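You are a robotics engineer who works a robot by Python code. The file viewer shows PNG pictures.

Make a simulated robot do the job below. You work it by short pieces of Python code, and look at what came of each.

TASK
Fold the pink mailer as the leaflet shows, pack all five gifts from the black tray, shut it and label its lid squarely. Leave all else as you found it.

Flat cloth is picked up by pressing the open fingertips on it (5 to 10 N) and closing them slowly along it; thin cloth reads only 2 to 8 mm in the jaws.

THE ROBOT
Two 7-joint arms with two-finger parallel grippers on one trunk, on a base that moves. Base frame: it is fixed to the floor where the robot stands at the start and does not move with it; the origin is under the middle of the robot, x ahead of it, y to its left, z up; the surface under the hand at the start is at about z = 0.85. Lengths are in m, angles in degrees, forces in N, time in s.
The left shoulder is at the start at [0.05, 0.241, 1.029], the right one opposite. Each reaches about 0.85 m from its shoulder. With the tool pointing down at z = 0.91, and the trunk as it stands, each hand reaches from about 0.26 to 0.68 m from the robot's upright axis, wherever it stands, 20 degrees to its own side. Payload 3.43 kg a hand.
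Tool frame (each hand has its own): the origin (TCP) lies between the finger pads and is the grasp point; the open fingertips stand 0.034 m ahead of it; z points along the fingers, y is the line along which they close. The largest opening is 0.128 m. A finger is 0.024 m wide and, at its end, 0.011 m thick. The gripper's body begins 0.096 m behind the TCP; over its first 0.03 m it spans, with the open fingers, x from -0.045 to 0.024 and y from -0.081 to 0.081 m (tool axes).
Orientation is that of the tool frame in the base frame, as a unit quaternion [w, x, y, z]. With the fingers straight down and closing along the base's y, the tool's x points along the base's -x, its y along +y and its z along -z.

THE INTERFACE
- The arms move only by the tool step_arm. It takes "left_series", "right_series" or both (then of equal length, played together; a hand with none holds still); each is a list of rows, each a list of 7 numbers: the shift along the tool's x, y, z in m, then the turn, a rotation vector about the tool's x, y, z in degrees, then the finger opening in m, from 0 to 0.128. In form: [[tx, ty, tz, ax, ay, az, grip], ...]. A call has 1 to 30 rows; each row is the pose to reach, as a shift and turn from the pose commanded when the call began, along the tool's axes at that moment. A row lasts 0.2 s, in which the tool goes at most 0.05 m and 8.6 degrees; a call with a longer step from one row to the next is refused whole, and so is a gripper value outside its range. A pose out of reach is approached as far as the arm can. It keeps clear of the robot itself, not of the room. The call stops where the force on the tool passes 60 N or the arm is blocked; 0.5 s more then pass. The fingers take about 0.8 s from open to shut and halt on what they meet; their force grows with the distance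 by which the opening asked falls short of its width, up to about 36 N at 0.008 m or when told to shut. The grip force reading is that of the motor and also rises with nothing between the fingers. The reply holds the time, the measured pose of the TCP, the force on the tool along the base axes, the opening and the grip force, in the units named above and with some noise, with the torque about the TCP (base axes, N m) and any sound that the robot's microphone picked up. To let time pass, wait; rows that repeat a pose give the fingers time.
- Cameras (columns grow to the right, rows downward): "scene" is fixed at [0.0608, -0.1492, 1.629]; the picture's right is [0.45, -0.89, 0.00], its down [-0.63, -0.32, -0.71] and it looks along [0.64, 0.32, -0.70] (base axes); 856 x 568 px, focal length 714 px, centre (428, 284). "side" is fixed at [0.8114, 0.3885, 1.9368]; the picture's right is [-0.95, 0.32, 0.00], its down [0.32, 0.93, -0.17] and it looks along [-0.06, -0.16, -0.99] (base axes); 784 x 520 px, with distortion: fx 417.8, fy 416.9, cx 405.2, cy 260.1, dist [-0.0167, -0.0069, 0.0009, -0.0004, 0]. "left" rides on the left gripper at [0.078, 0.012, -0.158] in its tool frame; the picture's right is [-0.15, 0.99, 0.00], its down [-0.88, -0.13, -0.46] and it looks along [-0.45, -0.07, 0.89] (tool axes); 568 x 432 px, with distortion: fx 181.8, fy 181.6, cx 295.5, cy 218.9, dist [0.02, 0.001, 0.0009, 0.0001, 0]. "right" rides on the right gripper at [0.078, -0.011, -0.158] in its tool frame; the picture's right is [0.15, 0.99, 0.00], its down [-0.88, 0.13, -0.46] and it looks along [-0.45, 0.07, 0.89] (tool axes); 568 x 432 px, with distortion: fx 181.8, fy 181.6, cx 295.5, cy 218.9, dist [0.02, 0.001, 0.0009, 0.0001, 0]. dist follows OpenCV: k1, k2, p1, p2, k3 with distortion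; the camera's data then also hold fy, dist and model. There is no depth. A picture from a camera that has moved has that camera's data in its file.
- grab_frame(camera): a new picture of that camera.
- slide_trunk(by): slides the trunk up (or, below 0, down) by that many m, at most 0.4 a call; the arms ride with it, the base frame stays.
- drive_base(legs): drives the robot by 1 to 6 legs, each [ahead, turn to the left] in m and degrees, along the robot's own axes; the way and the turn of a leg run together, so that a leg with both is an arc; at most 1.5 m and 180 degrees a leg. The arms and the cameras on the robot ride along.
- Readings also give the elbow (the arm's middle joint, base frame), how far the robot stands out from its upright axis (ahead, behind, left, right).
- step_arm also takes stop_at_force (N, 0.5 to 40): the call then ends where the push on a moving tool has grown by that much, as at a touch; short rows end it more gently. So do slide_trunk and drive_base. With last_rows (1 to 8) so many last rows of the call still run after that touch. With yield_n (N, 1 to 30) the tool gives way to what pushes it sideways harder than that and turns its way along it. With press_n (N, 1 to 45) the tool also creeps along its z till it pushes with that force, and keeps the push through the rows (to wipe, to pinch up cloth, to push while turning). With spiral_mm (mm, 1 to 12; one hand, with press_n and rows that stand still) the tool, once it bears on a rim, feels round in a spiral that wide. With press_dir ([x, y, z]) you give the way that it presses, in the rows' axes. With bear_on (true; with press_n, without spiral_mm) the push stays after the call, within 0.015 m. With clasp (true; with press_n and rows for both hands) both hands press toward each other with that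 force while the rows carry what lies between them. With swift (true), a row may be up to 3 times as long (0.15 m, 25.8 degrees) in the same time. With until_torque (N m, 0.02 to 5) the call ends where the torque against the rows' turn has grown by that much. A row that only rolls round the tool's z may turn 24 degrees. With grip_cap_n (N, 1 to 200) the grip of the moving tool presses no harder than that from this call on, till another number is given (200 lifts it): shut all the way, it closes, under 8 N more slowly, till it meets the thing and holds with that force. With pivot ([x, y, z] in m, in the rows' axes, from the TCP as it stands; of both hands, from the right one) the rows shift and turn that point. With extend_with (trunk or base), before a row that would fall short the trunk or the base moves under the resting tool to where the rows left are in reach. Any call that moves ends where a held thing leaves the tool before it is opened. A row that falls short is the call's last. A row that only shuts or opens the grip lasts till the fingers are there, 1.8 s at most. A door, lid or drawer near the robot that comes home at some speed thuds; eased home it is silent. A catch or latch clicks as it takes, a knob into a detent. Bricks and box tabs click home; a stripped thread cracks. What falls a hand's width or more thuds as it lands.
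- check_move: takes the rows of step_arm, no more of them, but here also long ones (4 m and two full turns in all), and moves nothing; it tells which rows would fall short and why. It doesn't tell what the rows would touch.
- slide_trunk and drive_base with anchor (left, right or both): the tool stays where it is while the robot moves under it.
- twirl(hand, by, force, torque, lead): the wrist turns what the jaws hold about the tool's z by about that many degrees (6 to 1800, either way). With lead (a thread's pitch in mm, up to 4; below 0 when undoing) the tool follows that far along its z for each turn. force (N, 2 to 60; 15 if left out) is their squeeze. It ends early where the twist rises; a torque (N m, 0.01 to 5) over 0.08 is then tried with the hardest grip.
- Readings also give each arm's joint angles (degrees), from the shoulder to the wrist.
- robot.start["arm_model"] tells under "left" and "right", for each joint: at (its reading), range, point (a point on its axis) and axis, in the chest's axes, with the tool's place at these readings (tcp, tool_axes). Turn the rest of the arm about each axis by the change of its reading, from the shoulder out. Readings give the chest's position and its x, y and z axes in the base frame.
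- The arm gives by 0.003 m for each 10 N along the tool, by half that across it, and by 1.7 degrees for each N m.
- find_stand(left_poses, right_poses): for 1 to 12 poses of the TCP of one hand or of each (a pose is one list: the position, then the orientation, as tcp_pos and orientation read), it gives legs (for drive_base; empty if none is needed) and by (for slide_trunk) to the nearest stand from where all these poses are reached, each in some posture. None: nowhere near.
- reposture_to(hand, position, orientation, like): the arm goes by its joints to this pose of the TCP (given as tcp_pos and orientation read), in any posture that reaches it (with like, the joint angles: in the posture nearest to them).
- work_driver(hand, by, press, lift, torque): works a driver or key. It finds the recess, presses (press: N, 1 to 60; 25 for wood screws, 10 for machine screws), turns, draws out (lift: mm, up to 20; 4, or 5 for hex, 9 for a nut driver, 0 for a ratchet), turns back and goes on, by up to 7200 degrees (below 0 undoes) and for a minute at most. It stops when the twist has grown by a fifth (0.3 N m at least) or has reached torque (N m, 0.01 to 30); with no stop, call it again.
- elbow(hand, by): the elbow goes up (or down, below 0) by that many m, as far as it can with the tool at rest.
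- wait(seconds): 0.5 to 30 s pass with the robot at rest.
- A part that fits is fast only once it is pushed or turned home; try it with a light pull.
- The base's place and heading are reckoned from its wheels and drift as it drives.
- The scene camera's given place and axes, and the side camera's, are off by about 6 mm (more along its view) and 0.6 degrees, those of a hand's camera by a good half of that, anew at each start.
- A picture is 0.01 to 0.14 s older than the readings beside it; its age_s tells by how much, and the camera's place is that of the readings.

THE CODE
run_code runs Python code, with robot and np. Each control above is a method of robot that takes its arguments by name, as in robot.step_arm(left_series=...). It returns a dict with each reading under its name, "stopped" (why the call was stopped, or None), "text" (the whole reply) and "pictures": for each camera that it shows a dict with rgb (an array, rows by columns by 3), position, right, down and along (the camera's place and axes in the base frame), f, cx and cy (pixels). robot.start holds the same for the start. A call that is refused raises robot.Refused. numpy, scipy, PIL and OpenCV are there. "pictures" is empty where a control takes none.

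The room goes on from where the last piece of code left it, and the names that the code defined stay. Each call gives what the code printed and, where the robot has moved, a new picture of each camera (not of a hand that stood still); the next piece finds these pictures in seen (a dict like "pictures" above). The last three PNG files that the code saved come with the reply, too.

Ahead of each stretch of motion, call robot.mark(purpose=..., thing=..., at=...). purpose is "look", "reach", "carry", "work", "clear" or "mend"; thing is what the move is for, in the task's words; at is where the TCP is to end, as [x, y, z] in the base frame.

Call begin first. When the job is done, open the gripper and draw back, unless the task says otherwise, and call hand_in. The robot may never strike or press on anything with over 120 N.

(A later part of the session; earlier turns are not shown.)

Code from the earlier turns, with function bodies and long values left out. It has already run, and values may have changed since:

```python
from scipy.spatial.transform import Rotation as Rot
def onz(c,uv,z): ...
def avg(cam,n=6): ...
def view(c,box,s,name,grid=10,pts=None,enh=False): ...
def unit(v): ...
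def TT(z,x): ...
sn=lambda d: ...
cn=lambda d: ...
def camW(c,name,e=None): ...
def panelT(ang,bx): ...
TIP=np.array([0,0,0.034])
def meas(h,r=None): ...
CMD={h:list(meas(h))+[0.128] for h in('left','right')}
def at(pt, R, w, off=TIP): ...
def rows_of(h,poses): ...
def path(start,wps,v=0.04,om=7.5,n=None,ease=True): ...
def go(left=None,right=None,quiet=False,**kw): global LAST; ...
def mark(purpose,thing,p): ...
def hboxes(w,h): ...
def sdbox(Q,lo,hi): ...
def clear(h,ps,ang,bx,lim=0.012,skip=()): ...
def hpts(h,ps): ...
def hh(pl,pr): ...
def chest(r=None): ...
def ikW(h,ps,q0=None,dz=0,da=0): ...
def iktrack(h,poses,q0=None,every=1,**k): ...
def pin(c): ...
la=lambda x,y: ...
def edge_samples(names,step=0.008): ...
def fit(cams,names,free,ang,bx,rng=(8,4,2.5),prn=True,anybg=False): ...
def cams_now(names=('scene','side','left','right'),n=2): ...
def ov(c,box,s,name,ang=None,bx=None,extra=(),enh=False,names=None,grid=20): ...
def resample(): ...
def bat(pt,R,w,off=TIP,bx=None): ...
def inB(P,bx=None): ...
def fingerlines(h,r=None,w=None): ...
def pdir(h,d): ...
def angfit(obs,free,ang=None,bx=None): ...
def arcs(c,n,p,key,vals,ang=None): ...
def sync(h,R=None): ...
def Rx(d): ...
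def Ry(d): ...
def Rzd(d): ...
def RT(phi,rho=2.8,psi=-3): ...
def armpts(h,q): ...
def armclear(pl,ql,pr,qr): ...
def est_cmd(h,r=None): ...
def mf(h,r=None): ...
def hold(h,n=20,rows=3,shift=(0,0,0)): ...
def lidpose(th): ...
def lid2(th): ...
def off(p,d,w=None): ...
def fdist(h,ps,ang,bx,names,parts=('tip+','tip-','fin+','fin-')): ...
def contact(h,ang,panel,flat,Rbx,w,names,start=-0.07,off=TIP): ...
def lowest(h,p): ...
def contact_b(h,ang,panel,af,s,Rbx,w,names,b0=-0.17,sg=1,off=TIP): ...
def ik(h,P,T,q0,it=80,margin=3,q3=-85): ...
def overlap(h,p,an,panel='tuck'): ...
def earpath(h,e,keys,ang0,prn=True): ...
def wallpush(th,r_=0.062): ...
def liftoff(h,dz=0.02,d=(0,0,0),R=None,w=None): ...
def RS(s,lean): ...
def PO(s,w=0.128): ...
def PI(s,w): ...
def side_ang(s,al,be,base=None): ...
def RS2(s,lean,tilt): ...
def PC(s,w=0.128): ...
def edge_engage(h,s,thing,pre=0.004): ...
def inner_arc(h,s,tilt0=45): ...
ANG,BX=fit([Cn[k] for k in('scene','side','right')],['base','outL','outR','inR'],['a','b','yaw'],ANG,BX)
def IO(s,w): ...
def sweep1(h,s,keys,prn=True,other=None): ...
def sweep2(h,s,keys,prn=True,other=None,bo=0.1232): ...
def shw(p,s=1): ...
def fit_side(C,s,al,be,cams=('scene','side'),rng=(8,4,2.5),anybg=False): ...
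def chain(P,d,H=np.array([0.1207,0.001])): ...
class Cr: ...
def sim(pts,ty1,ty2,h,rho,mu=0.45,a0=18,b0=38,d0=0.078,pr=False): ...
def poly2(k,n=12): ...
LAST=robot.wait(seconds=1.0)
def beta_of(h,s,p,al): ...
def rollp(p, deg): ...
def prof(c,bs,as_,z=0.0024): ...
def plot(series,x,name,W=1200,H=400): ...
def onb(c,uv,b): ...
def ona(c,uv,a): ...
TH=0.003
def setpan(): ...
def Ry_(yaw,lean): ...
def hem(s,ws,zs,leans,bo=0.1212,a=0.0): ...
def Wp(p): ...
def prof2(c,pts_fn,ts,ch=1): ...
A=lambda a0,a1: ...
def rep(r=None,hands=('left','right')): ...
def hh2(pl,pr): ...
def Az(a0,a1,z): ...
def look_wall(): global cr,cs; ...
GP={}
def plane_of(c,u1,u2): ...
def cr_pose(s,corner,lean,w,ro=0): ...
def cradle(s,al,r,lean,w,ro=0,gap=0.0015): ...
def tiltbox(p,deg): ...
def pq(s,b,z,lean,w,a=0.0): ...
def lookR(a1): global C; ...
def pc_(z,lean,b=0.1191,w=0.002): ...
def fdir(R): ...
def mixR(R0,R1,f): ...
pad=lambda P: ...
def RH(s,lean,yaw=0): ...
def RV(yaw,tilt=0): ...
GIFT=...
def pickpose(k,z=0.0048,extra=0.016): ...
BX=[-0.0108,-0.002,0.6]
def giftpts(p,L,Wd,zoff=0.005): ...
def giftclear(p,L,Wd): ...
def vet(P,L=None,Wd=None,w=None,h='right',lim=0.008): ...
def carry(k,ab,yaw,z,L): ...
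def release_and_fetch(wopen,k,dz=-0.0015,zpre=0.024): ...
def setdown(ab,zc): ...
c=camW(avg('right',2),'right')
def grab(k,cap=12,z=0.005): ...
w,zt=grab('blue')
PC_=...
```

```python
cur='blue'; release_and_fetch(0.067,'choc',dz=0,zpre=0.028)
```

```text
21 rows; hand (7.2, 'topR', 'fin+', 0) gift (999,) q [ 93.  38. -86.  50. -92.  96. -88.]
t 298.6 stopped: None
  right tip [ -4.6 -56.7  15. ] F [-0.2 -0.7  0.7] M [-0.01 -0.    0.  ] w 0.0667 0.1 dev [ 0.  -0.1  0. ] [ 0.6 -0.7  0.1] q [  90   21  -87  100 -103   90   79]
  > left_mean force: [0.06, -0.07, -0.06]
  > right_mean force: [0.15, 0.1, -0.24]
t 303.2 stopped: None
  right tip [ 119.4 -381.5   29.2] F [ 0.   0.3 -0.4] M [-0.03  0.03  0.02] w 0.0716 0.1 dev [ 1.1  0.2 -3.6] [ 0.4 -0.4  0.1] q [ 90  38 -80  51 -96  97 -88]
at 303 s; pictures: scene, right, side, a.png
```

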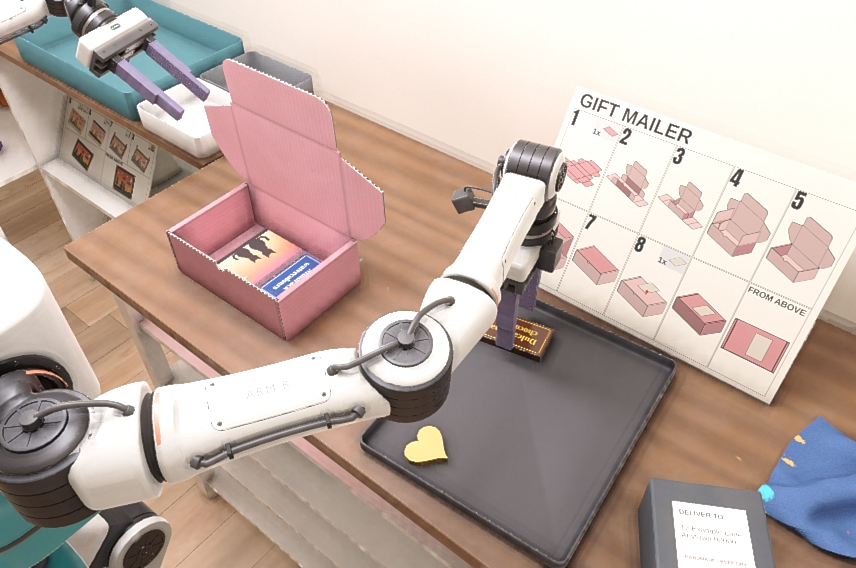

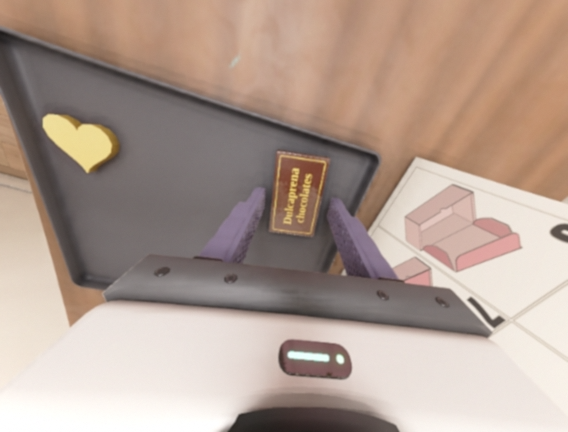

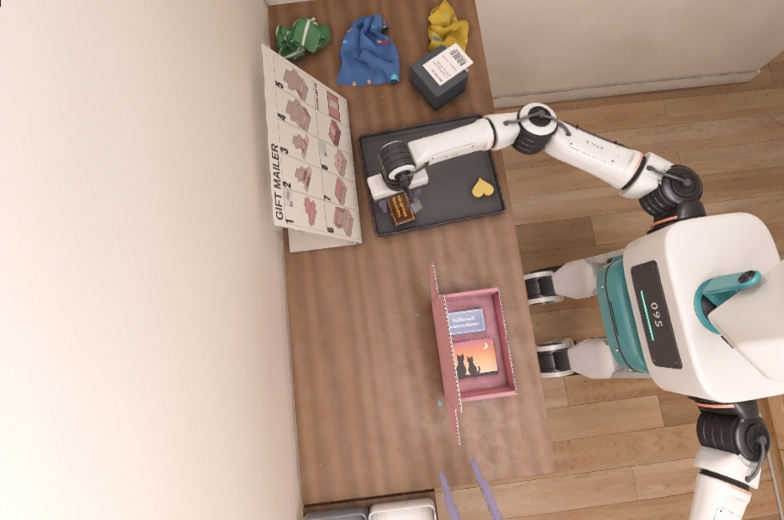

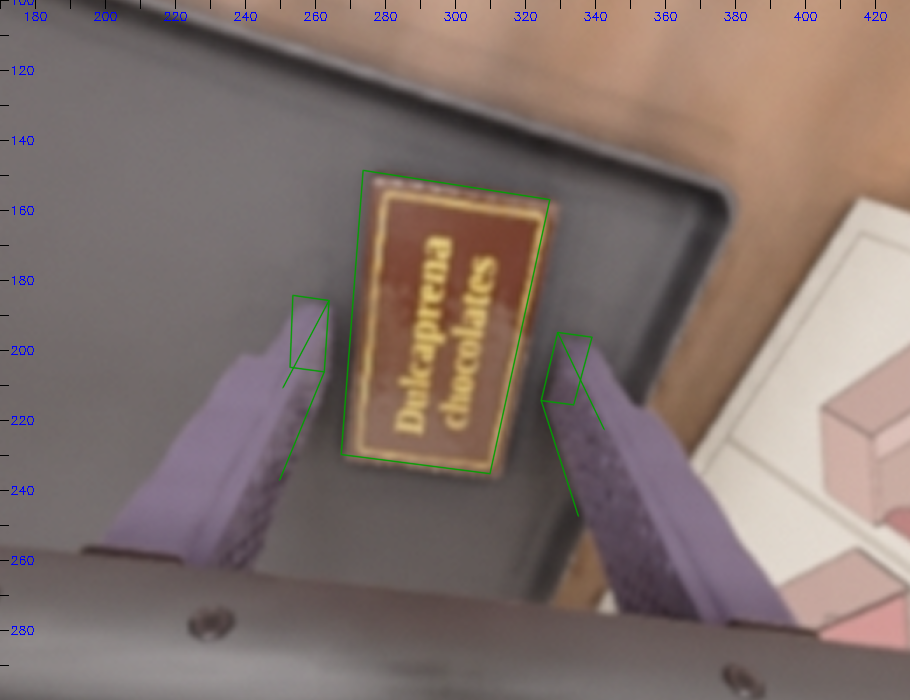

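```python
c=camW(avg('right',2),'right'); cs=camW(avg('scene',4),'scene')
im=cs['rgb'].astype(int); m=((im[...,0]>200)&(im[...,1]>170)&(im[...,2]<175)&(im[...,0]-im[...,2]>70)); m[:415]=0; m[475:]=0; m[:,:395]=0; m[:,455:]=0
ys,xs=np.nonzero(m); Q=onz(cs,np.c_[xs,ys],0.0143)[:,:2]; ax=unit([cn(94.3),sn(94.3),0])[:2]; ay=np.array([-ax[1],ax[0]])
t_=(Q-[-0.1058,-0.4341])@ax; s_=(Q-[-0.1058,-0.4341])@ay; print('heart along',t_.min(),t_.max(),'across',s_.min(),s_.max(),'lobes',t_[s_>0].max(),t_[s_<0].max(),s_[s_>0][t_[s_>0].argmax()],s_[s_<0][t_[s_<0].argmax()])
GIFT['choc']=((0.119,-0.382),-78.4,0,0.056,0.013)
w,zt=grab('choc',z=0.0058); print(w,zt)
if abs(w-0.056)<0.006:
    PC_=carry('choc',(0.004,0.038),0,0.023,0.099)
    if vet(PC_,0.099,0.056,w=0.056):
        mark('carry','chocolates',PC_[-1]); go(right=PC_)
        if not LAST['stopped']: setdown((0.004,0.038),zt-0.001+0.010)
```

```text
heart along 0.004845191522491789 0.05032955698415359 across -0.02587051589895713 0.028201862816865188 lobes 0.05032955698415359 0.04961135645616793 0.016522169840334177 -0.01083291426571317
t 305.5 stopped: None
  right tip [ 119.9 -381.2    6.6] F [ 0.  -0.2 -0.6] M [0.   0.   0.01] w 0.0576 10.5 dev [0.6 0.5 0.8] [ 0.4 -0.4  0.1] q [ 88  38 -80  52 -96  95 -88]
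0.0576 0.006601768484564743
20 rows; hand (23.8, 'lid', 'block', 19) gift (27, 'back', 19) q [  92.    0.  -86.   69.  -89.   94. -110.]
t 310.0 stopped: None
  right tip [-7.1 34.8 26.6] F [-0.   0.6 -0.9] M [ 0.   -0.02  0.01] w 0.0576 9.7 dev [-0.2 -1.6  3.6] [ 0.6 -0.5  0.3] q [  95    1  -90   71  -86   92 -110]
t 311.4 stopped: stopped in row 5 (right hand): the force on the tool changed by as much as was asked; the commanded pose now lies on the row's line, as far along as the tool got
  right tip [-8.6 37.8 17.8] F [-0.2  0.4 -0.5] M [0.04 0.02 0.01] w 0.0576 9.7 dev [0. 0. 0.] [ 0.6 -0.5  0.3] q [  94    1  -90   71  -86   91 -110]
  > stopped in row 5 (right hand): the force on the tool changed by as much as was asked; the commanded pose now lies on the row's line, as far along as the tool got
tip in box [ 2.6 39.8 17.8]
at 311 s; pictures: scene, right, side
```

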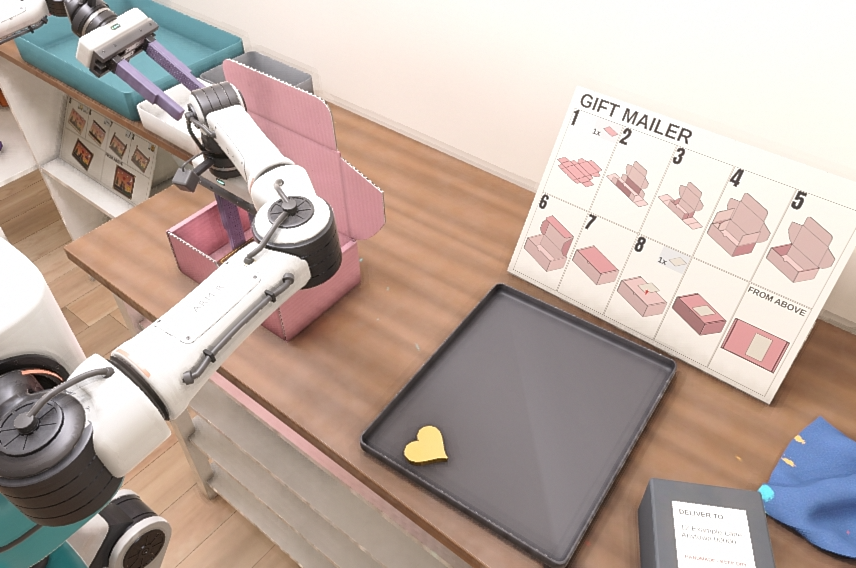

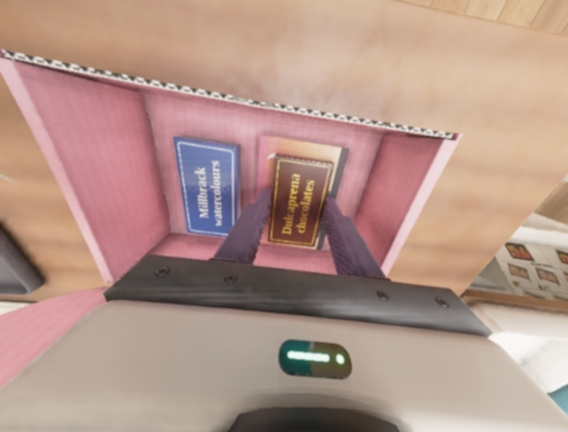

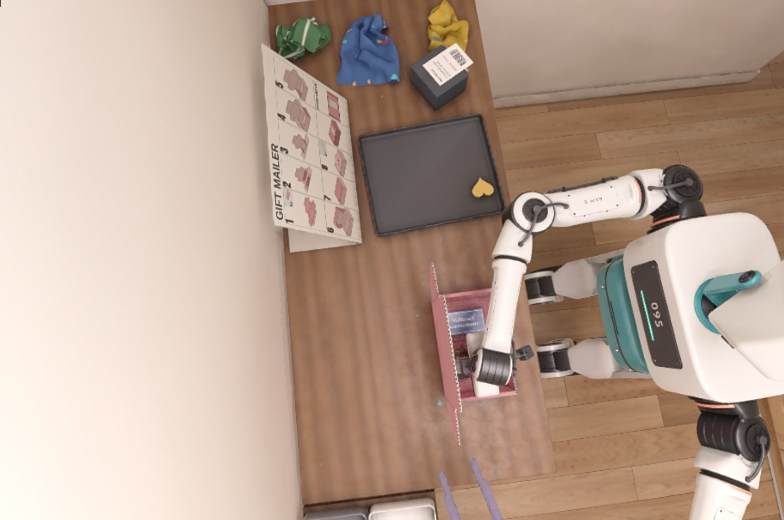

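```python
GIFT['heart']=((-0.1085,-0.4087),6.0,0,0.052,0.0095)
GP['heart']=np.array([[-0.1058,-0.4341,0.0143],[-0.1113,-0.3824,0.0143]])
cur='choc'; release_and_fetch(0.068,'heart',dz=0,zpre=0.026)
```

```text
15 rows; hand (22.3, 'topL', 'fin+', 0) gift (999,) q [  93.   81.  -85.  116.  -86.   97. -150.]
t 312.2 stopped: None
  right tip [-8.5 37.6 17.9] F [ 0.  -0.1  0.8] M [ 0.04 -0.01 -0.05] w 0.0676 0.1 dev [ 0.  -0.1  0.1] [ 0.4 -0.5  0.2] q [  94    1  -90   71  -86   91 -110]
  > left_mean force: [0.1, -0.1, 0.14]
  > right_mean force: [0.03, 0.16, -0.15]
t 315.6 stopped: None
  right tip [-107.5 -408.6   23.1] F [1.1 1.  0.1] M [ 0.03 -0.   -0.01] w 0.0676 0.1 dev [ 0.1 -0.9 -7.8] [ 0.7 -0.5 -0.1] q [  91   82  -85  116  -87   95 -151]
at 316 s; pictures: scene, right, side, a.png
```

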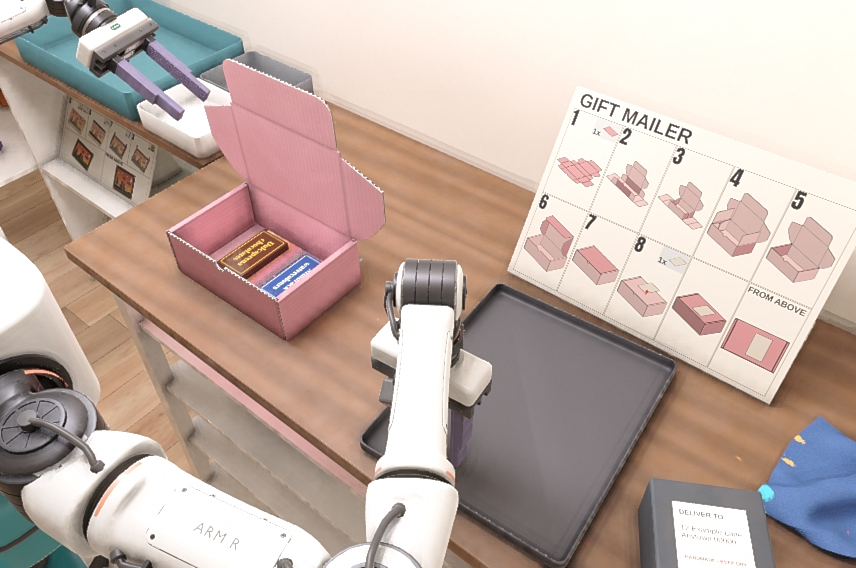

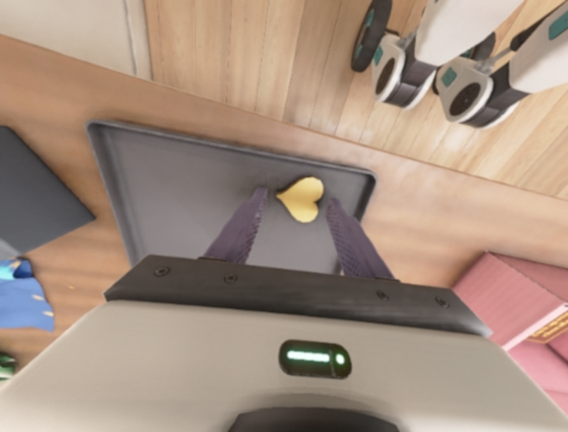

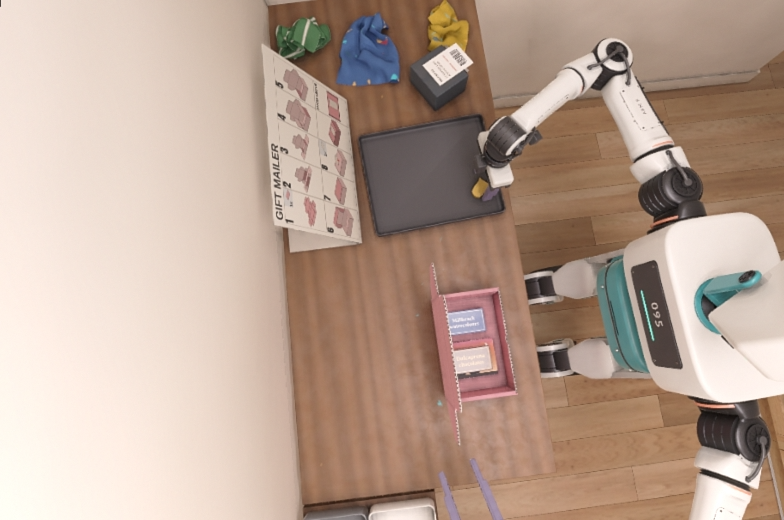

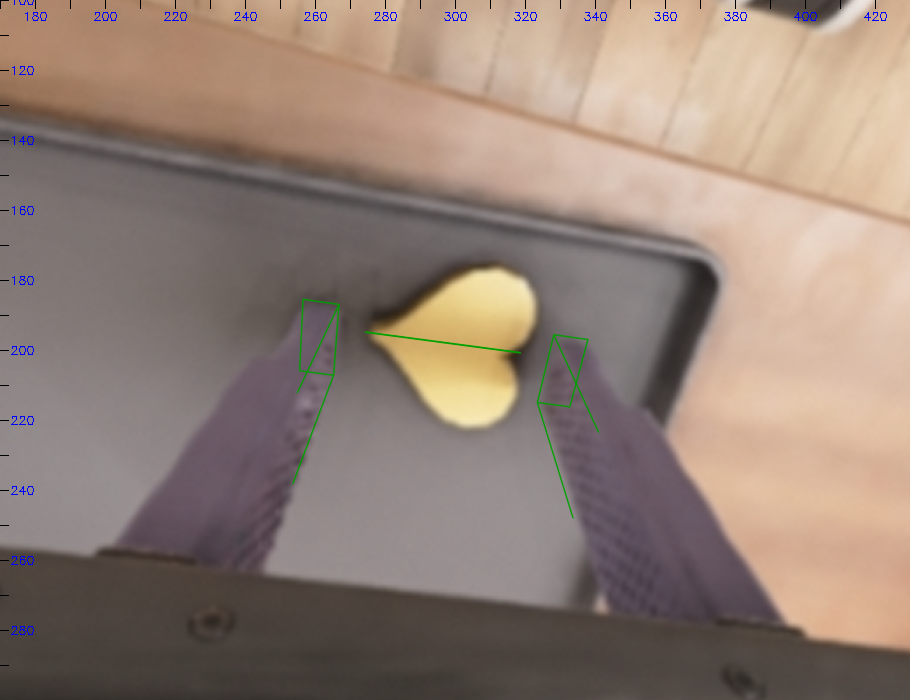

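```python
GIFT['heart']=((-0.1085,-0.408),6.0,0,0.052,0.0095)
w,zt=grab('heart',cap=9,z=0.005); print(w,zt)
if abs(w-0.051)<0.006:
    PC_=carry('heart',(0.004,-0.053),0,0.030,0.06)
    if vet(PC_,0.06,0.052,w=0.052):
        mark('carry','heart',PC_[-1]); go(right=PC_)
        if not LAST['stopped'] and LAST['right_width']>0.04: setdown((0.004,-0.054),zt+0.0195)
```

```text
t 317.9 stopped: None
  right tip [-106.6 -406.6    4.8] F [-0.4  0.1 -0.6] M [ 0.01 -0.01 -0.01] w 0.0516 7.2 dev [ 1.7  1.  -0.2] [ 0.6 -0.4 -0.1] q [  89   82  -86  116  -88   93 -150]
0.0516 0.004802786765462835
15 rows; hand (16.6, 'topR', 'fin-', 13) gift (27, 'inR', 11) q [  93.   16.  -86.   84.  -88.   95. -111.]
t 321.3 stopped: None
  right tip [ -5.9 -55.4  36.3] F [-0.3 -1.2 -0.4] M [-0.03 -0.01  0.  ] w 0.0516 6.7 dev [ 0.  -0.8  6.3] [ 0.6 -0.5  0.2] q [  95   17  -87   85  -86   94 -112]
t 322.8 stopped: stopped in row 5 (right hand): the force on the tool changed by as much as was asked; the commanded pose now lies on the row's line, as far along as the tool got
  right tip [ -5.5 -53.9  27. ] F [-0.1  0.3  0.3] M [ 0.03 -0.01 -0.02] w 0.0516 6.5 dev [0. 0. 0.] [ 0.6 -0.5  0.2] q [  94   17  -88   85  -87   93 -111]
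  > stopped in row 5 (right hand): the force on the tool changed by as much as was asked; the commanded pose now lies on the row's line, as far along as the tool got
tip in box [  4.7 -52.   27. ]
at 323 s; pictures: scene, right, side
```

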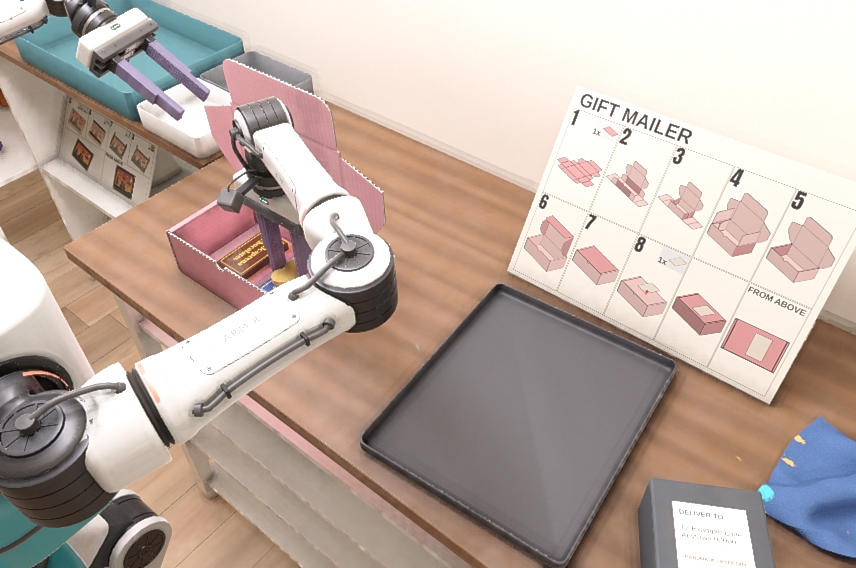

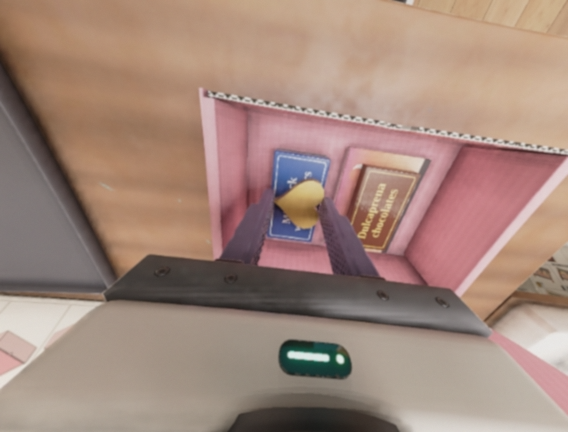

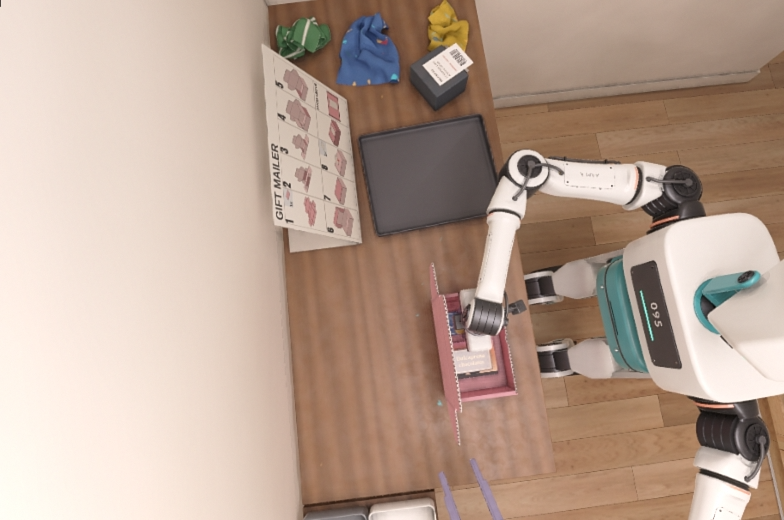

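```python
cs=camW(avg('scene',6),'scene'); cl=camW(avg('left',4),'left'); cd=camW(avg('side',6),'side')
an,bx=fit([cs,cd],['lid','tuck','wingL','wingR'],['back','lid','tuck'],ANG,BX,rng=(4,2.5),anybg=True)
ov(cl,(280,0,420,230),4.5,'a.png',names=['lid','tuck','wingL','back','topL','topR','front'])
def tuckgrip(phi,kap,w,d=0.036,ov_=0.028,an=None,cam=1):
    a=dict(ANG if an is None else an); a['tuck']=phi; R_,t_=panelT(a,BX)['tuck']; th=R_[:,0]; bh=R_[:,1]
    z=cn(kap)*bh-sn(kap)*th; x=cam*(cn(kap)*th+sn(kap)*bh)
    return at(R_@[0.3177+d,-0.109+ov_,0]+t_,TT(z,x),w)
for kap in(0,15,30,45):
    q=LAST['right_joint angles']; print('kappa',kap)
    for ps in path(CMD['right'],[bat((-0.02,-0.16,0.2),mixR(CMD['right'][1],tuckgrip(0,kap,.03)[1],0.6),0.03),tuckgrip(0,kap,.03)]): q,e,eo,el=ikW('right',ps,q)
    for phi in(0,25,50,75,90,100,108):
        p=tuckgrip(phi,kap,.003); q,e,eo,el=ikW('right',p,q)
        if phi in(0,50,90,108): print('  ',phi,round(e*1e3),round(eo),q.round(),el.round(2),clear('right',p,dict(ANG,tuck=phi),BX,skip=('tuck',))[:1])
```

```text
fit {'back': 92.7, 'lid': -1.64, 'tuck': 0.76} n [77, 47] med res 0.55
kappa 0
   0 0 0 [ 89.  48. -85.  75.  -4.  63. -86.] [-0.21 -0.48  0.25] []
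   50 0 0 [  87.   52.  -84.   83.   -4.   59. -138.] [-0.22 -0.49  0.25] []
   90 0 1 [  70.   51.  -63.   86.  -19.   60. -169.] [-0.23 -0.49  0.19] []
   108 0 4 [  51.   40.  -32.   85.  -44.   69. -169.] [-0.23 -0.45  0.12] []
kappa 15
   0 0 0 [ 97.  46. -85.  73. -20.  66. -71.] [-0.2  -0.47  0.29] []
   50 0 0 [  93.   60.  -85.   98.  -20.   42. -120.] [-0.26 -0.52  0.27] []
   90 0 0 [  68.   62.  -66.  105.  -19.   35. -169.] [-0.27 -0.53  0.2 ] []
   108 0 2 [  39.   47.  -29.  102.  -46.   46. -169.] [-0.28 -0.48  0.1 ] []
kappa 30
   0 0 0 [104.  41. -85.  69. -34.  74. -60.] [-0.19 -0.45  0.32] []
   50 0 0 [100.  63. -85. 110. -51.  34. -86.] [-0.27 -0.53  0.28] []
   90 0 0 [  69.   68.  -70.  121.  -32.    9. -155.] [-0.3  -0.54  0.21] []
   108 0 0 [  31.   54.  -32.  117.  -49.   19. -169.] [-0.31 -0.51  0.1 ] []
kappa 45
   0 0 0 [110.  33. -85.  63. -45.  84. -52.] [-0.18 -0.41  0.35] []
   50 0 0 [107.  60. -85. 118. -85.  41. -47.] [-0.27 -0.52  0.31] []
   90 0 0 [  54.   64.  -54.  134. -161.   22.  -31.] [-0.3  -0.53  0.18] []
   108 0 0 [  22.   48.  -29.  128. -152.   10.  -75.] [-0.33 -0.49  0.06] []
at 323 s; pictures: a.png
```

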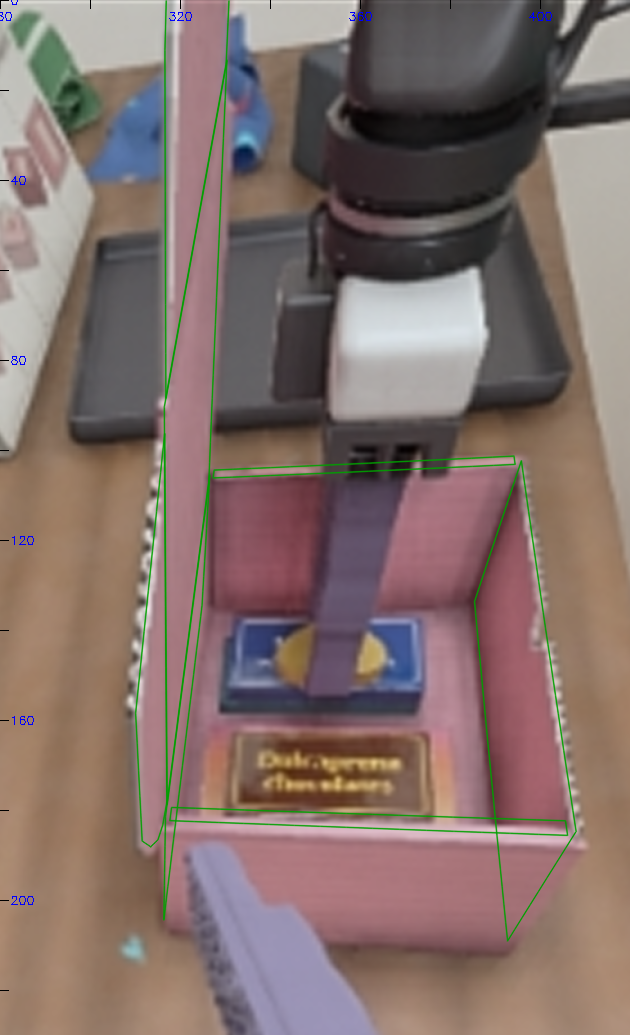

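```python
np.set_printoptions(precision=4,suppress=True,linewidth=160)
C=cams_now(n=3)
for k,c in C.items(): print(k, c['rgb'].shape if 'rgb' in c else c.keys())
from PIL import Image
for k in ['scene','side']:
    Image.fromarray(np.clip(C[k]['rgb'],0,255).astype(np.uint8)).resize((C[k]['rgb'].shape[1]*3//2,C[k]['rgb'].shape[0]*3//2),Image.LANCZOS).save(k+'_now.png')
Image.fromarray(np.clip(C['left']['rgb'],0,255).astype(np.uint8)).resize((1136,864),Image.LANCZOS).save('left_now.png')
print(CMD)
print(RH(1,55,14)); print(RH(1,90,0)); print(RH(1,0,0)); print(RH(-1,55,0)); print(RV(0,0)); print(RV(0,20)); print(RV(-90,20))
print(tuckgrip(0,30,0.02))
print(TIP, PO, PI, IO)
```

```text
scene (568, 856, 3)
side (520, 784, 3)
left (432, 568, 3)
right (432, 568, 3)
{'left': [array([0.0656, 0.2573, 0.2036]), array([[ 0.1436, -0.9681,  0.2051],
       [-0.5553, -0.2504, -0.7931],
       [ 0.8192,  0.    , -0.5736]]), 0.056], 'right': [array([-0.0058, -0.0543,  0.061 ]), array([[-0.9999, -0.0105,  0.    ],
       [-0.0105,  0.9999,  0.    ],
       [-0.    ,  0.    , -1.    ]]), 0.0]}
[[ 0.1388 -0.9703  0.1982]
 [-0.5565 -0.2419 -0.7948]
 [ 0.8192  0.     -0.5736]]
[[ 0. -1.  0.]
 [-0.  0. -1.]
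 [ 1.  0. -0.]]
[[ 0. -1.  0.]
 [-1.  0.  0.]
 [ 0.  0. -1.]]
[[ 0.      1.      0.    ]
 [ 0.5736  0.      0.8192]
 [ 0.8192  0.     -0.5736]]
[[-1.  0.  0.]
 [ 0.  1.  0.]
 [ 0.  0. -1.]]
[[-0.9397  0.      0.342 ]
 [ 0.      1.      0.    ]
 [-0.342   0.     -0.9397]]
[[-0.      1.      0.    ]
 [ 0.9397  0.     -0.342 ]
 [-0.342   0.     -0.9397]]
(array([ 0.0649, -0.1117,  0.2911]), array([[-0.0203,  0.9998, -0.0003],
       [ 0.4998,  0.0105,  0.8661],
       [ 0.8659,  0.0175, -0.4999]]), 0.02)
[0.    0.    0.034] <function PO at 0x7f73cef88040> <function PI at 0x7f73cef89940> <function IO at 0x7f73cf2bb7e0>
at 323 s; pictures: scene_now.png, side_now.png, left_now.png
```

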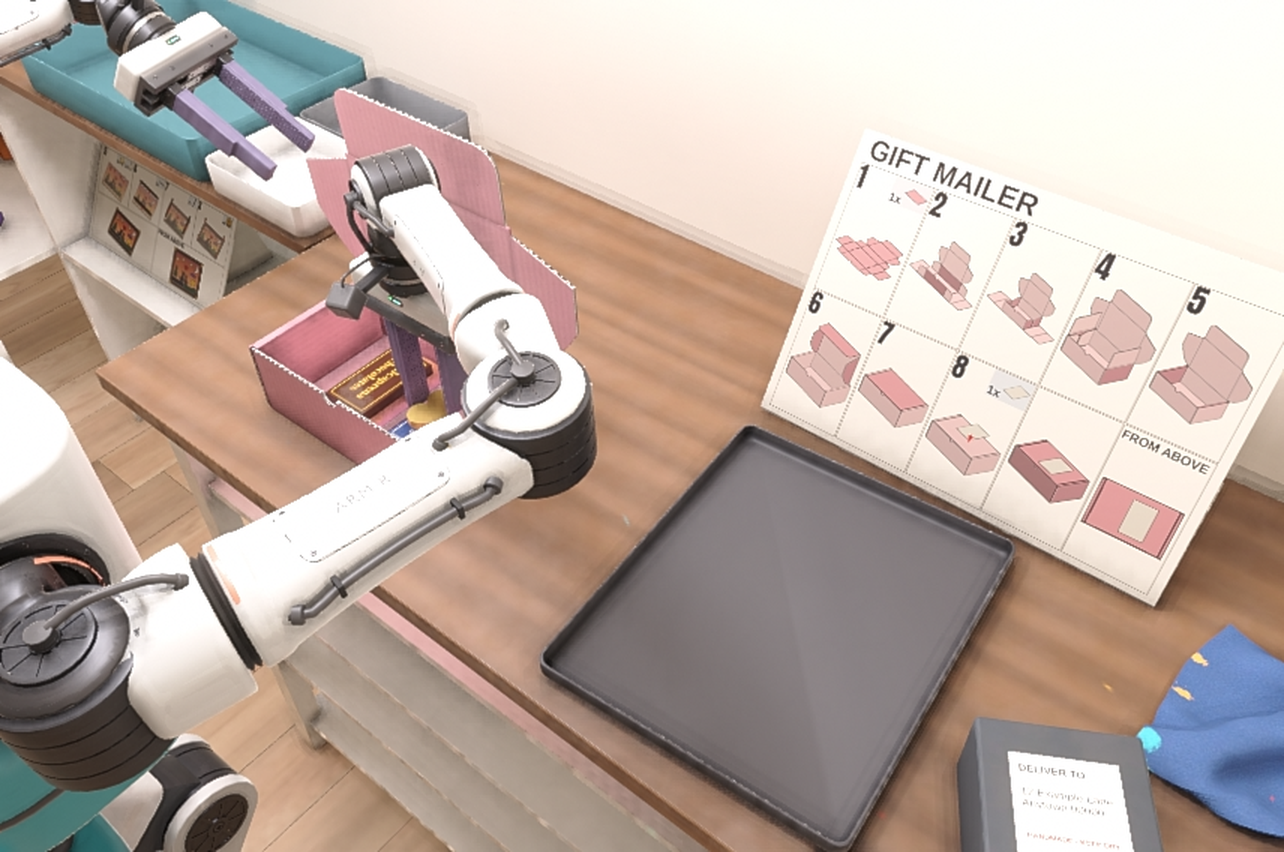

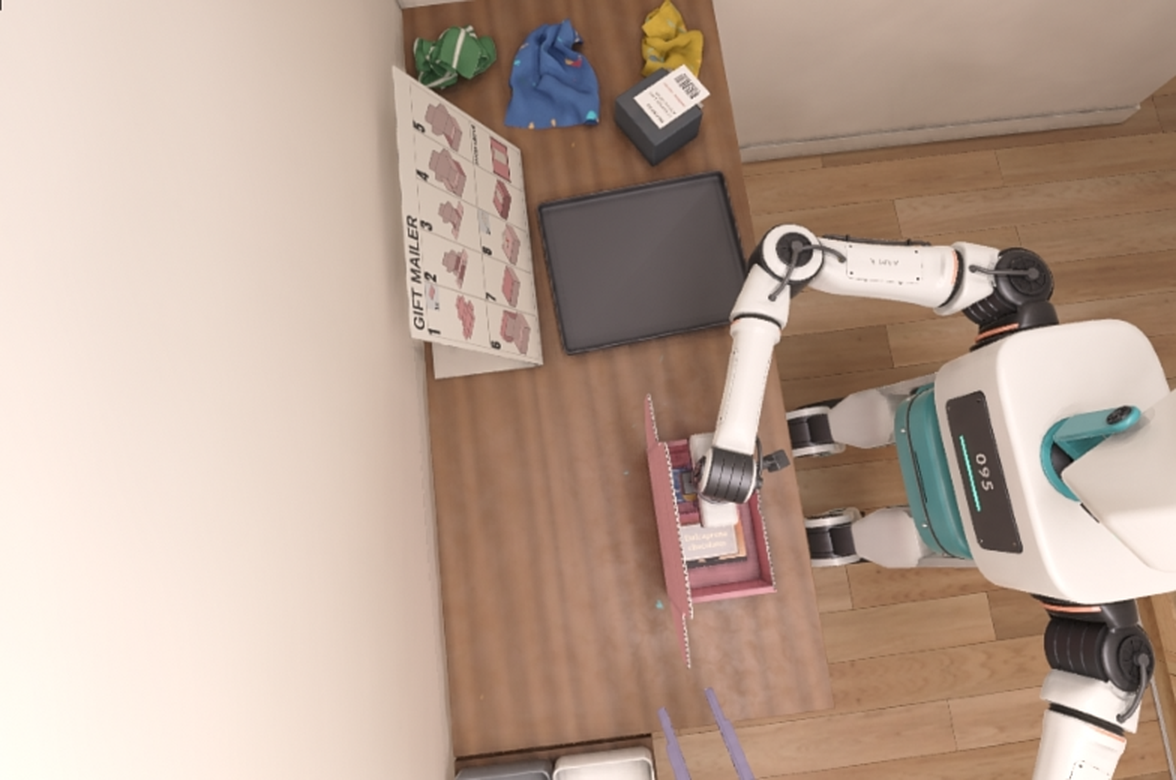

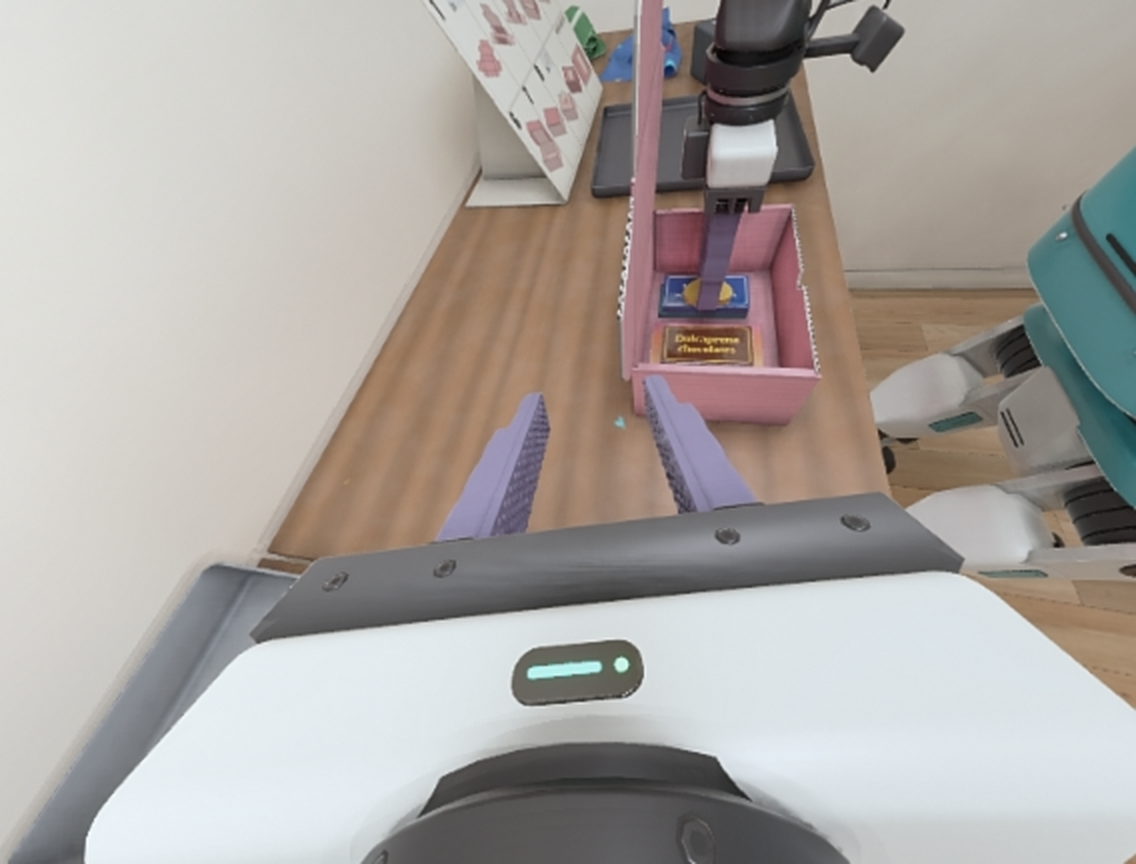

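```python
for h in('left','right'): print(h,[j['range'] for j in robot.start['arm_model'][h]['joints']] if 'joints' in robot.start['arm_model'][h] else robot.start['arm_model'][h])
HS={1:'left',-1:'right'}
def tg(s,phi,kap,w,d=0.036,ov_=0.028,an=None,cam=1):
    a=dict(ANG if an is None else an); a['tuck']=phi; R_,t_=panelT(a,BX)['tuck']; th=R_[:,0]; bh=R_[:,1]
    z=-s*cn(kap)*bh-sn(kap)*th; x=cam*(cn(kap)*th-s*sn(kap)*bh)
    return at(R_@[0.3177+d,s*(0.109-ov_),0]+t_,TT(z,x),w)
def hem(s,psi,w,lean=55,yaw=0,vin=0.050,u=0.080,gap=0.0,an=None):
    a=dict(ANG if an is None else an); wn='wingL' if s>0 else 'wingR'; a[wn]=psi; R_,t_=panelT(a,BX)[wn]
    R=Rzd(BX[2])@RH(s,lean,yaw); n=R_[:,2]
    ci=np.array([0.012,s*w/2,0.034]); co=np.array([0.012,s*(w/2+0.011),0.034])
    c,v=(co,vin+0.011) if (R@co)@n>(R@ci)@n else (ci,vin)
    return at(R_@[0.1625+u,s*(0.1125+v),-TH/2-gap]+t_,R,w,c)
def ikrun(h,P,q=None,pr=True,**k):
    q=LAST[h+'_joint angles'] if q is None else q
    for i,p in enumerate(P):
        q,e,eo,el=ikW(h,p,q,**k)
        if pr: print(h,i,'tip',(inB(p[0]+p[1]@TIP)*1e3).round(),'err',round(e*1e3,1),round(eo,1),'q',np.round(q).astype(int),'elb',(el*1e3).round())
    return q
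q=ikrun('left',[hem(1,ps,0.066,yaw=y) for ps,y in((0,8),(45,4),(90,0),(135,0))]+[hem(1,170,0.012)])
q=ikrun('left',[tg(1,ph,30,0.0,d=0.050,ov_=0.034) for ph in(0,30,60,80,92)],q)
q=ikrun('right',[bat((0,-0.1,0.2),RV(-20,10),0.05),bat((0.02,-0.16,0.28),mixR(RV(0),RH(-1,60),0.7),0.05)]+[tg(-1,0,30,0,d=0.036,ov_=0.04)])
q0=q
q=ikrun('right',[hem(-1,ps,0.066,yaw=y) for ps,y in((0,8),(45,4),(90,0),(135,0))]+[hem(-1,170,0.012)],q)
q=ikrun('right',[tg(-1,ph,30,0.0,d=0.050,ov_=0.034) for ph in(0,30,60,80,92)],q)
```

```text
left {'at': [13.12, 119.16, 28.16, 112.86, -43.78, 111.66, -143.53], 'range': [[-66.0, 170.0], [-23.0, 147.0], [-147.0, 147.0], [2.0, 144.0], [-164.0, 164.0], [-115.0, 115.0], [-172.0, 172.0]], 'point': [[0.05, 0.1767, 0.0], [0.05, 0.2411, 0.0], [0.0397, 0.3224, 0.0441], [0.031, 0.5073, 0.1591], [0.1067, 0.4687, 0.2081], [0.2593, 0.3562, 0.2835], [0.2593, 0.3562, 0.2285]], 'axis': [[0.0, -1.0, 0.0], [0.9739, 0.0, 0.227], [0.1106, -0.8733, -0.4745], [0.6344, 0.4296, -0.6427], [-0.7479, 0.5512, -0.3699], [0.5932, 0.805, 0.0002], [-0.0008, 0.0004, 1.0]], 'slides': [False, False, False, False, False, False, False], 'tcp': [0.2595, 0.3561, 0.0475], 'tool_axes': [[-1.0, -0.0015, -0.0008], [-0.0015, 1.0, -0.0004], [0.0008, -0.0004, -1.0]]}
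right {'at': [107.13, 1.82, -76.96, 72.63, -77.03, 107.59, -105.2], 'range': [[-66.0, 170.0], [-23.0, 147.0], [-147.0, 147.0], [2.0, 144.0], [-164.0, 164.0], [-115.0, 115.0], [-172.0, 172.0]], 'point': [[0.05, -0.1768, 0.0], [0.05, -0.2412, 0.0], [0.1388, -0.2441, 0.0274], [0.3454, -0.2315, 0.0958], [0.3878, -0.1496, 0.129], [0.4388, 0.038, 0.1907], [0.4388, 0.038, 0.1357]], 'axis': [[0.0, -1.0, 0.0], [0.2945, 0.0, -0.9556], [0.9552, -0.0317, 0.2944], [-0.2938, -0.2254, 0.9289], [0.25, 0.9199, 0.3023], [-0.965, 0.2622, 0.0], [0.0, 0.0, -1.0]], 'slides': [False, False, False, False, False, False, False], 'tcp': [0.4388, 0.038, -0.0453], 'tool_axes': [[-1.0, 0.0001, 0.0], [0.0001, 1.0, 0.0], [0.0, 0.0, -1.0]]}
left 0 tip [121. 186. 153.] err 0.0 0.0 q [ 93  46 -85  57 -40  80 -73] elb [-222.  433.  270.]
left 1 tip [ 78. 167. 152.] err 0.0 0.0 q [ 93  52 -85  70 -39  77 -71] elb [-243.  453.  268.]
left 2 tip [ 60. 121. 152.] err 0.0 0.0 q [ 93  49 -85  75 -40  75 -69] elb [-234.  445.  268.]
left 3 tip [ 73.  85. 152.] err 0.0 0.0 q [ 93  44 -85  73 -41  72 -67] elb [-214.  424.  269.]
left 4 tip [ 73.  70. 153.] err 0.0 0.0 q [ 93  43 -85  74 -41  70 -65] elb [-210.  420.  269.]
left 0 tip [ 75.  75. 288.] err 0.0 0.0 q [106  40 -85  64 -33  79 -62] elb [-208.  406.  325.]
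left 1 tip [ 50.  75. 281.] err 0.0 0.0 q [105  57 -85  94 -41  54 -77] elb [-270.  469.  306.]
left 2 tip [ 32.  75. 262.] err 0.0 0.0 q [  98   69  -85  115  -46   29 -101] elb [-322.  502.  274.]
left 3 tip [ 26.  75. 246.] err 0.0 0.0 q [  86   73  -83  121  -30   15 -142] elb [-341.  510.  250.]
left 4 tip [ 26.  75. 236.] err 0.0 0.0 q [  58   71  -59  121  -25   14 -165] elb [-345.  507.  202.]
right 0 tip [   0. -100.  200.] err 0.0 0.0 q [118  21 -89  87 -74 102 -93] elb [-171. -354.  395.]
right 1 tip [  20. -160.  280.] err 0.0 0.0 q [112  39 -86  60 -39 101 -82] elb [-195. -439.  351.]
right 2 tip [ 75. -69. 274.] err 0.0 0.0 q [104  40 -85  70 -34  73 -59] elb [-187. -442.  319.]
right 0 tip [ 121. -186.  153.] err 0.0 0.0 q [ 93  48 -85  64 -41  75 -69] elb [-206. -476.  269.]
right 1 tip [  78. -167.  152.] err 0.0 0.0 q [ 93  52 -85  75 -41  72 -67] elb [-223. -493.  268.]
right 2 tip [  60. -121.  152.] err 0.0 0.0 q [ 93  49 -85  79 -41  70 -65] elb [-212. -481.  268.]
right 3 tip [ 73. -85. 152.] err 0.0 0.0 q [ 93  43 -85  76 -42  68 -63] elb [-191. -458.  269.]
right 4 tip [ 73. -70. 153.] err 0.0 0.0 q [ 93  42 -85  77 -43  66 -62] elb [-187. -453.  269.]
right 0 tip [ 75. -75. 288.] err 0.0 0.0 q [106  39 -85  68 -34  74 -58] elb [-188. -441.  326.]
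right 1 tip [ 50. -75. 281.] err 0.0 0.0 q [106  55 -85  97 -44  50 -71] elb [-242. -503.  309.]
right 2 tip [ 32. -75. 262.] err 0.0 0.0 q [ 98  66 -85 117 -57  26 -89] elb [-286. -537.  276.]
right 3 tip [ 26. -75. 246.] err 0.0 0.0 q [  88   70  -85  124  -51    9 -120] elb [-302. -546.  251.]
right 4 tip [ 26. -75. 236.] err 0.0 0.0 q [  65   69  -67  124  -35    7 -155] elb [-307. -544.  206.]
at 323 s; pictures: none, as the robot has not moved
```

```python
for kap in (0,10,20,30):
    print('kap',kap)
    q=ikrun('right',[tg(-1,ph,kap,0.0,d=0.040,ov_=0.036) for ph in(0,30,60,75,90,103)],q0)
def Rb(t): return Rot.from_rotvec([0,-np.radians(t),0]).as_matrix()   # tilt: fingers point away from robot
print(Rb(26)@np.array([0,0,-1.]))
def vpose(s,th,phi,w,tau,lean,b,d=0.045,mode='tuck',gap=0.0,an=None,bx=None):
    a=dict(ANG if an is None else an); bx=bx or BX; a['lid']=180-a['back']-th; a['tuck']=phi; T=panelT(a,bx)
    R=Rzd(bx[2])@Rb(tau)@RH(s,lean,0)
    if mode=='tuck':
        R_,t_=T['tuck']; n=R_[:,2]
        ci=np.array([-0.012,s*w/2,0.034]); co=np.array([-0.012,s*(w/2+0.011),0.034])
        c,v=(co,d+0.011) if (R@co)@n>(R@ci)@n else (ci,d)
        return at(R_@[0.3177+v,b,-TH/2-gap]+t_,R,w,c)
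    R_,t_=T['lid']; return at(R_@[0.3177-d,b,-TH/2-gap]+t_,R,w,(-0.012,-s*w/2,0.034))
qL=ikrun('left',[tg(1,50,20,0.0,d=0.040,ov_=0.036)])
for lean in(10,30):
    print('lean',lean)
    ikrun('left',[vpose(1,th,ph,0.054,tau,lean,-0.065) for th,ph,tau in((89,50,12),(70,58,16),(50,70,22),(36,90,26),(29,110,26))]+[vpose(1,0,90,0.078,26,lean,-0.065,mode='lid')],qL)
ikrun('right',[bat((0.103,-0.03,0.05),RH(-1,60,0),0.0)],q0);
```

```text
kap 0
right 0 tip [ 75. -73. 278.] err 0.0 0.0 q [ 90  47 -85  75  -4  61 -86] elb [-203. -473.  255.]
right 1 tip [ 55. -73. 272.] err 0.0 0.0 q [  89   50  -85   81   -4   59 -116] elb [-216. -487.  252.]
right 2 tip [ 40. -73. 258.] err 0.0 0.0 q [  86   53  -83   86   -5   57 -147] elb [-226. -495.  242.]
right 3 tip [ 37. -73. 248.] err 0.0 0.0 q [  81   53  -78   87   -9   56 -161] elb [-229. -497.  227.]
right 4 tip [ 35. -73. 237.] err 0.0 0.6 q [  70   51  -64   87  -19   58 -169] elb [-230. -491.  192.]
right 5 tip [ 37. -73. 228.] err 0.0 2.8 q [  55   44  -41   87  -37   64 -169] elb [-229. -466.  136.]
kap 10
right 0 tip [ 75. -73. 278.] err 0.0 0.0 q [ 95  46 -85  74 -15  64 -75] elb [-201. -469.  277.]
right 1 tip [ 55. -73. 272.] err 0.0 0.0 q [  94   54  -85   88  -16   52 -104] elb [-229. -498.  270.]
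right 2 tip [ 40. -73. 258.] err 0.0 0.0 q [  89   59  -84   97  -12   43 -139] elb [-251. -516.  254.]
right 3 tip [ 37. -73. 248.] err 0.0 0.0 q [  83   60  -80   99  -12   41 -156] elb [-257. -519.  236.]
right 4 tip [ 35. -73. 237.] err 0.0 0.1 q [  69   59  -65  100  -19   41 -169] elb [-260. -516.  198.]
right 5 tip [ 37. -73. 228.] err 0.0 1.5 q [  49   50  -40   99  -38   48 -169] elb [-262. -490.  129.]
kap 20
right 0 tip [ 75. -73. 278.] err 0.0 0.0 q [100  44 -85  72 -25  68 -66] elb [-195. -459.  299.]
right 1 tip [ 55. -73. 272.] err 0.0 0.0 q [ 99  55 -85  93 -30  49 -89] elb [-237. -503.  287.]
right 2 tip [ 40. -73. 258.] err 0.0 0.0 q [  93   63  -85  107  -27   32 -122] elb [-270. -528.  265.]
right 3 tip [ 37. -73. 248.] err 0.0 0.0 q [  86   65  -82  111  -21   26 -146] elb [-279. -534.  247.]
right 4 tip [ 35. -73. 237.] err 0.0 0.0 q [  67   64  -66  112  -22   25 -166] elb [-284. -532.  204.]
right 5 tip [ 37. -73. 228.] err 0.0 0.4 q [  43   55  -40  110  -39   31 -169] elb [-289. -509.  130.]
kap 30
right 0 tip [ 75. -73. 278.] err 0.0 0.0 q [105  40 -85  69 -34  73 -59] elb [-188. -442.  321.]
right 1 tip [ 55. -73. 272.] err 0.0 0.0 q [104  54 -85  97 -45  49 -72] elb [-238. -501.  305.]
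right 2 tip [ 40. -73. 258.] err 0.0 0.0 q [ 97  65 -85 116 -57  25 -90] elb [-280. -534.  275.]
right 3 tip [ 37. -73. 248.] err 0.0 0.0 q [  90   68  -85  121  -56   13 -109] elb [-292. -541.  257.]
right 4 tip [ 35. -73. 237.] err 0.0 0.0 q [  71   68  -72  122  -35    7 -151] elb [-298. -541.  216.]
right 5 tip [ 37. -73. 228.] err 0.0 0.0 q [  41   60  -44  120  -43   13 -166] elb [-306. -523.  138.]
[ 0.4384  0.     -0.8988]
left 0 tip [ 44.  73. 263.] err 0.0 0.0 q [  95   62  -85  100  -26   42 -114] elb [-290.  486.  272.]
lean 10
left 0 tip [ 70. -77. 284.] err 0.0 0.0 q [122  -7 -86  38 -71  98 -41] elb [-185.  164.  417.]
left 1 tip [  7. -77. 254.] err 0.0 0.0 q [122   6 -86  74 -72  91 -21] elb [-183.  234.  422.]
left 2 tip [-40. -77. 200.] err 0.0 0.0 q [119  11 -85  98 -81  85  -3] elb [-178.  263.  407.]
left 3 tip [-52. -77. 152.] err 0.0 0.0 q [113  12 -85 108 -93  84   6] elb [-163.  266.  376.]
left 4 tip [-43. -77. 128.] err 0.0 0.0 q [108  12 -85 109 -98  85   6] elb [-153.  266.  350.]
left 5 tip [-68. -77.  69.] err 0.0 0.0 q [  97   11  -86  116 -109   88   13] elb [-140.  261.  296.]
lean 30
left 0 tip [ 69. -75. 288.] err 0.0 0.0 q [118  11 -85  60 -61  81 -39] elb [-174.  265.  399.]
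left 1 tip [  5. -75. 258.] err 0.0 0.0 q [118  22 -85  88 -67  72 -24] elb [-187.  320.  395.]
left 2 tip [-42. -75. 204.] err 0.0 0.0 q [114  28 -85 110 -82  65  -9] elb [-190.  349.  374.]
left 3 tip [-53. -75. 156.] err 0.0 0.0 q [107  29 -85 120 -96  64   0] elb [-180.  355.  340.]
left 4 tip [-44. -75. 131.] err 0.0 0.0 q [ 102   29  -85  120 -101   64    0] elb [-173.  355.  316.]
left 5 tip [-70. -75.  73.] err 0.0 0.0 q [  91   29  -85  127 -115   67    6] elb [-167.  355.  262.]
right 0 tip [103. -30.  50.] err 0.0 0.0 q [ 80  34 -85  66 -40  60 -76] elb [-165. -413.  209.]
at 323 s; pictures: none, as the robot has not moved
```

```python
a2,b2=fit([C['scene'],C['side']],['wingL','wingR','tuck'],['lid','tuck','wingL','wingR'],ANG,BX,rng=(5,3,2),anybg=True)
ov(C['scene'],(150,40,410,320),4,'a.png',names=['wingL','wingR','tuck','lid','front','outL','topL'])
ov(C['side'],(400,250,540,460),5,'b.png',names=['wingL','wingR','tuck','lid','front','topL','topR'])
ov(C['left'],(270,0,430,230),4,'c.png',names=['wingL','tuck','lid','front','topL','topR','outL'])
```

```text
fit {'lid': -0.37, 'tuck': -0.27, 'wingL': -0.01, 'wingR': -0.91} n [75, 46] med res 0.58
at 323 s; pictures: a.png, b.png, c.png
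```

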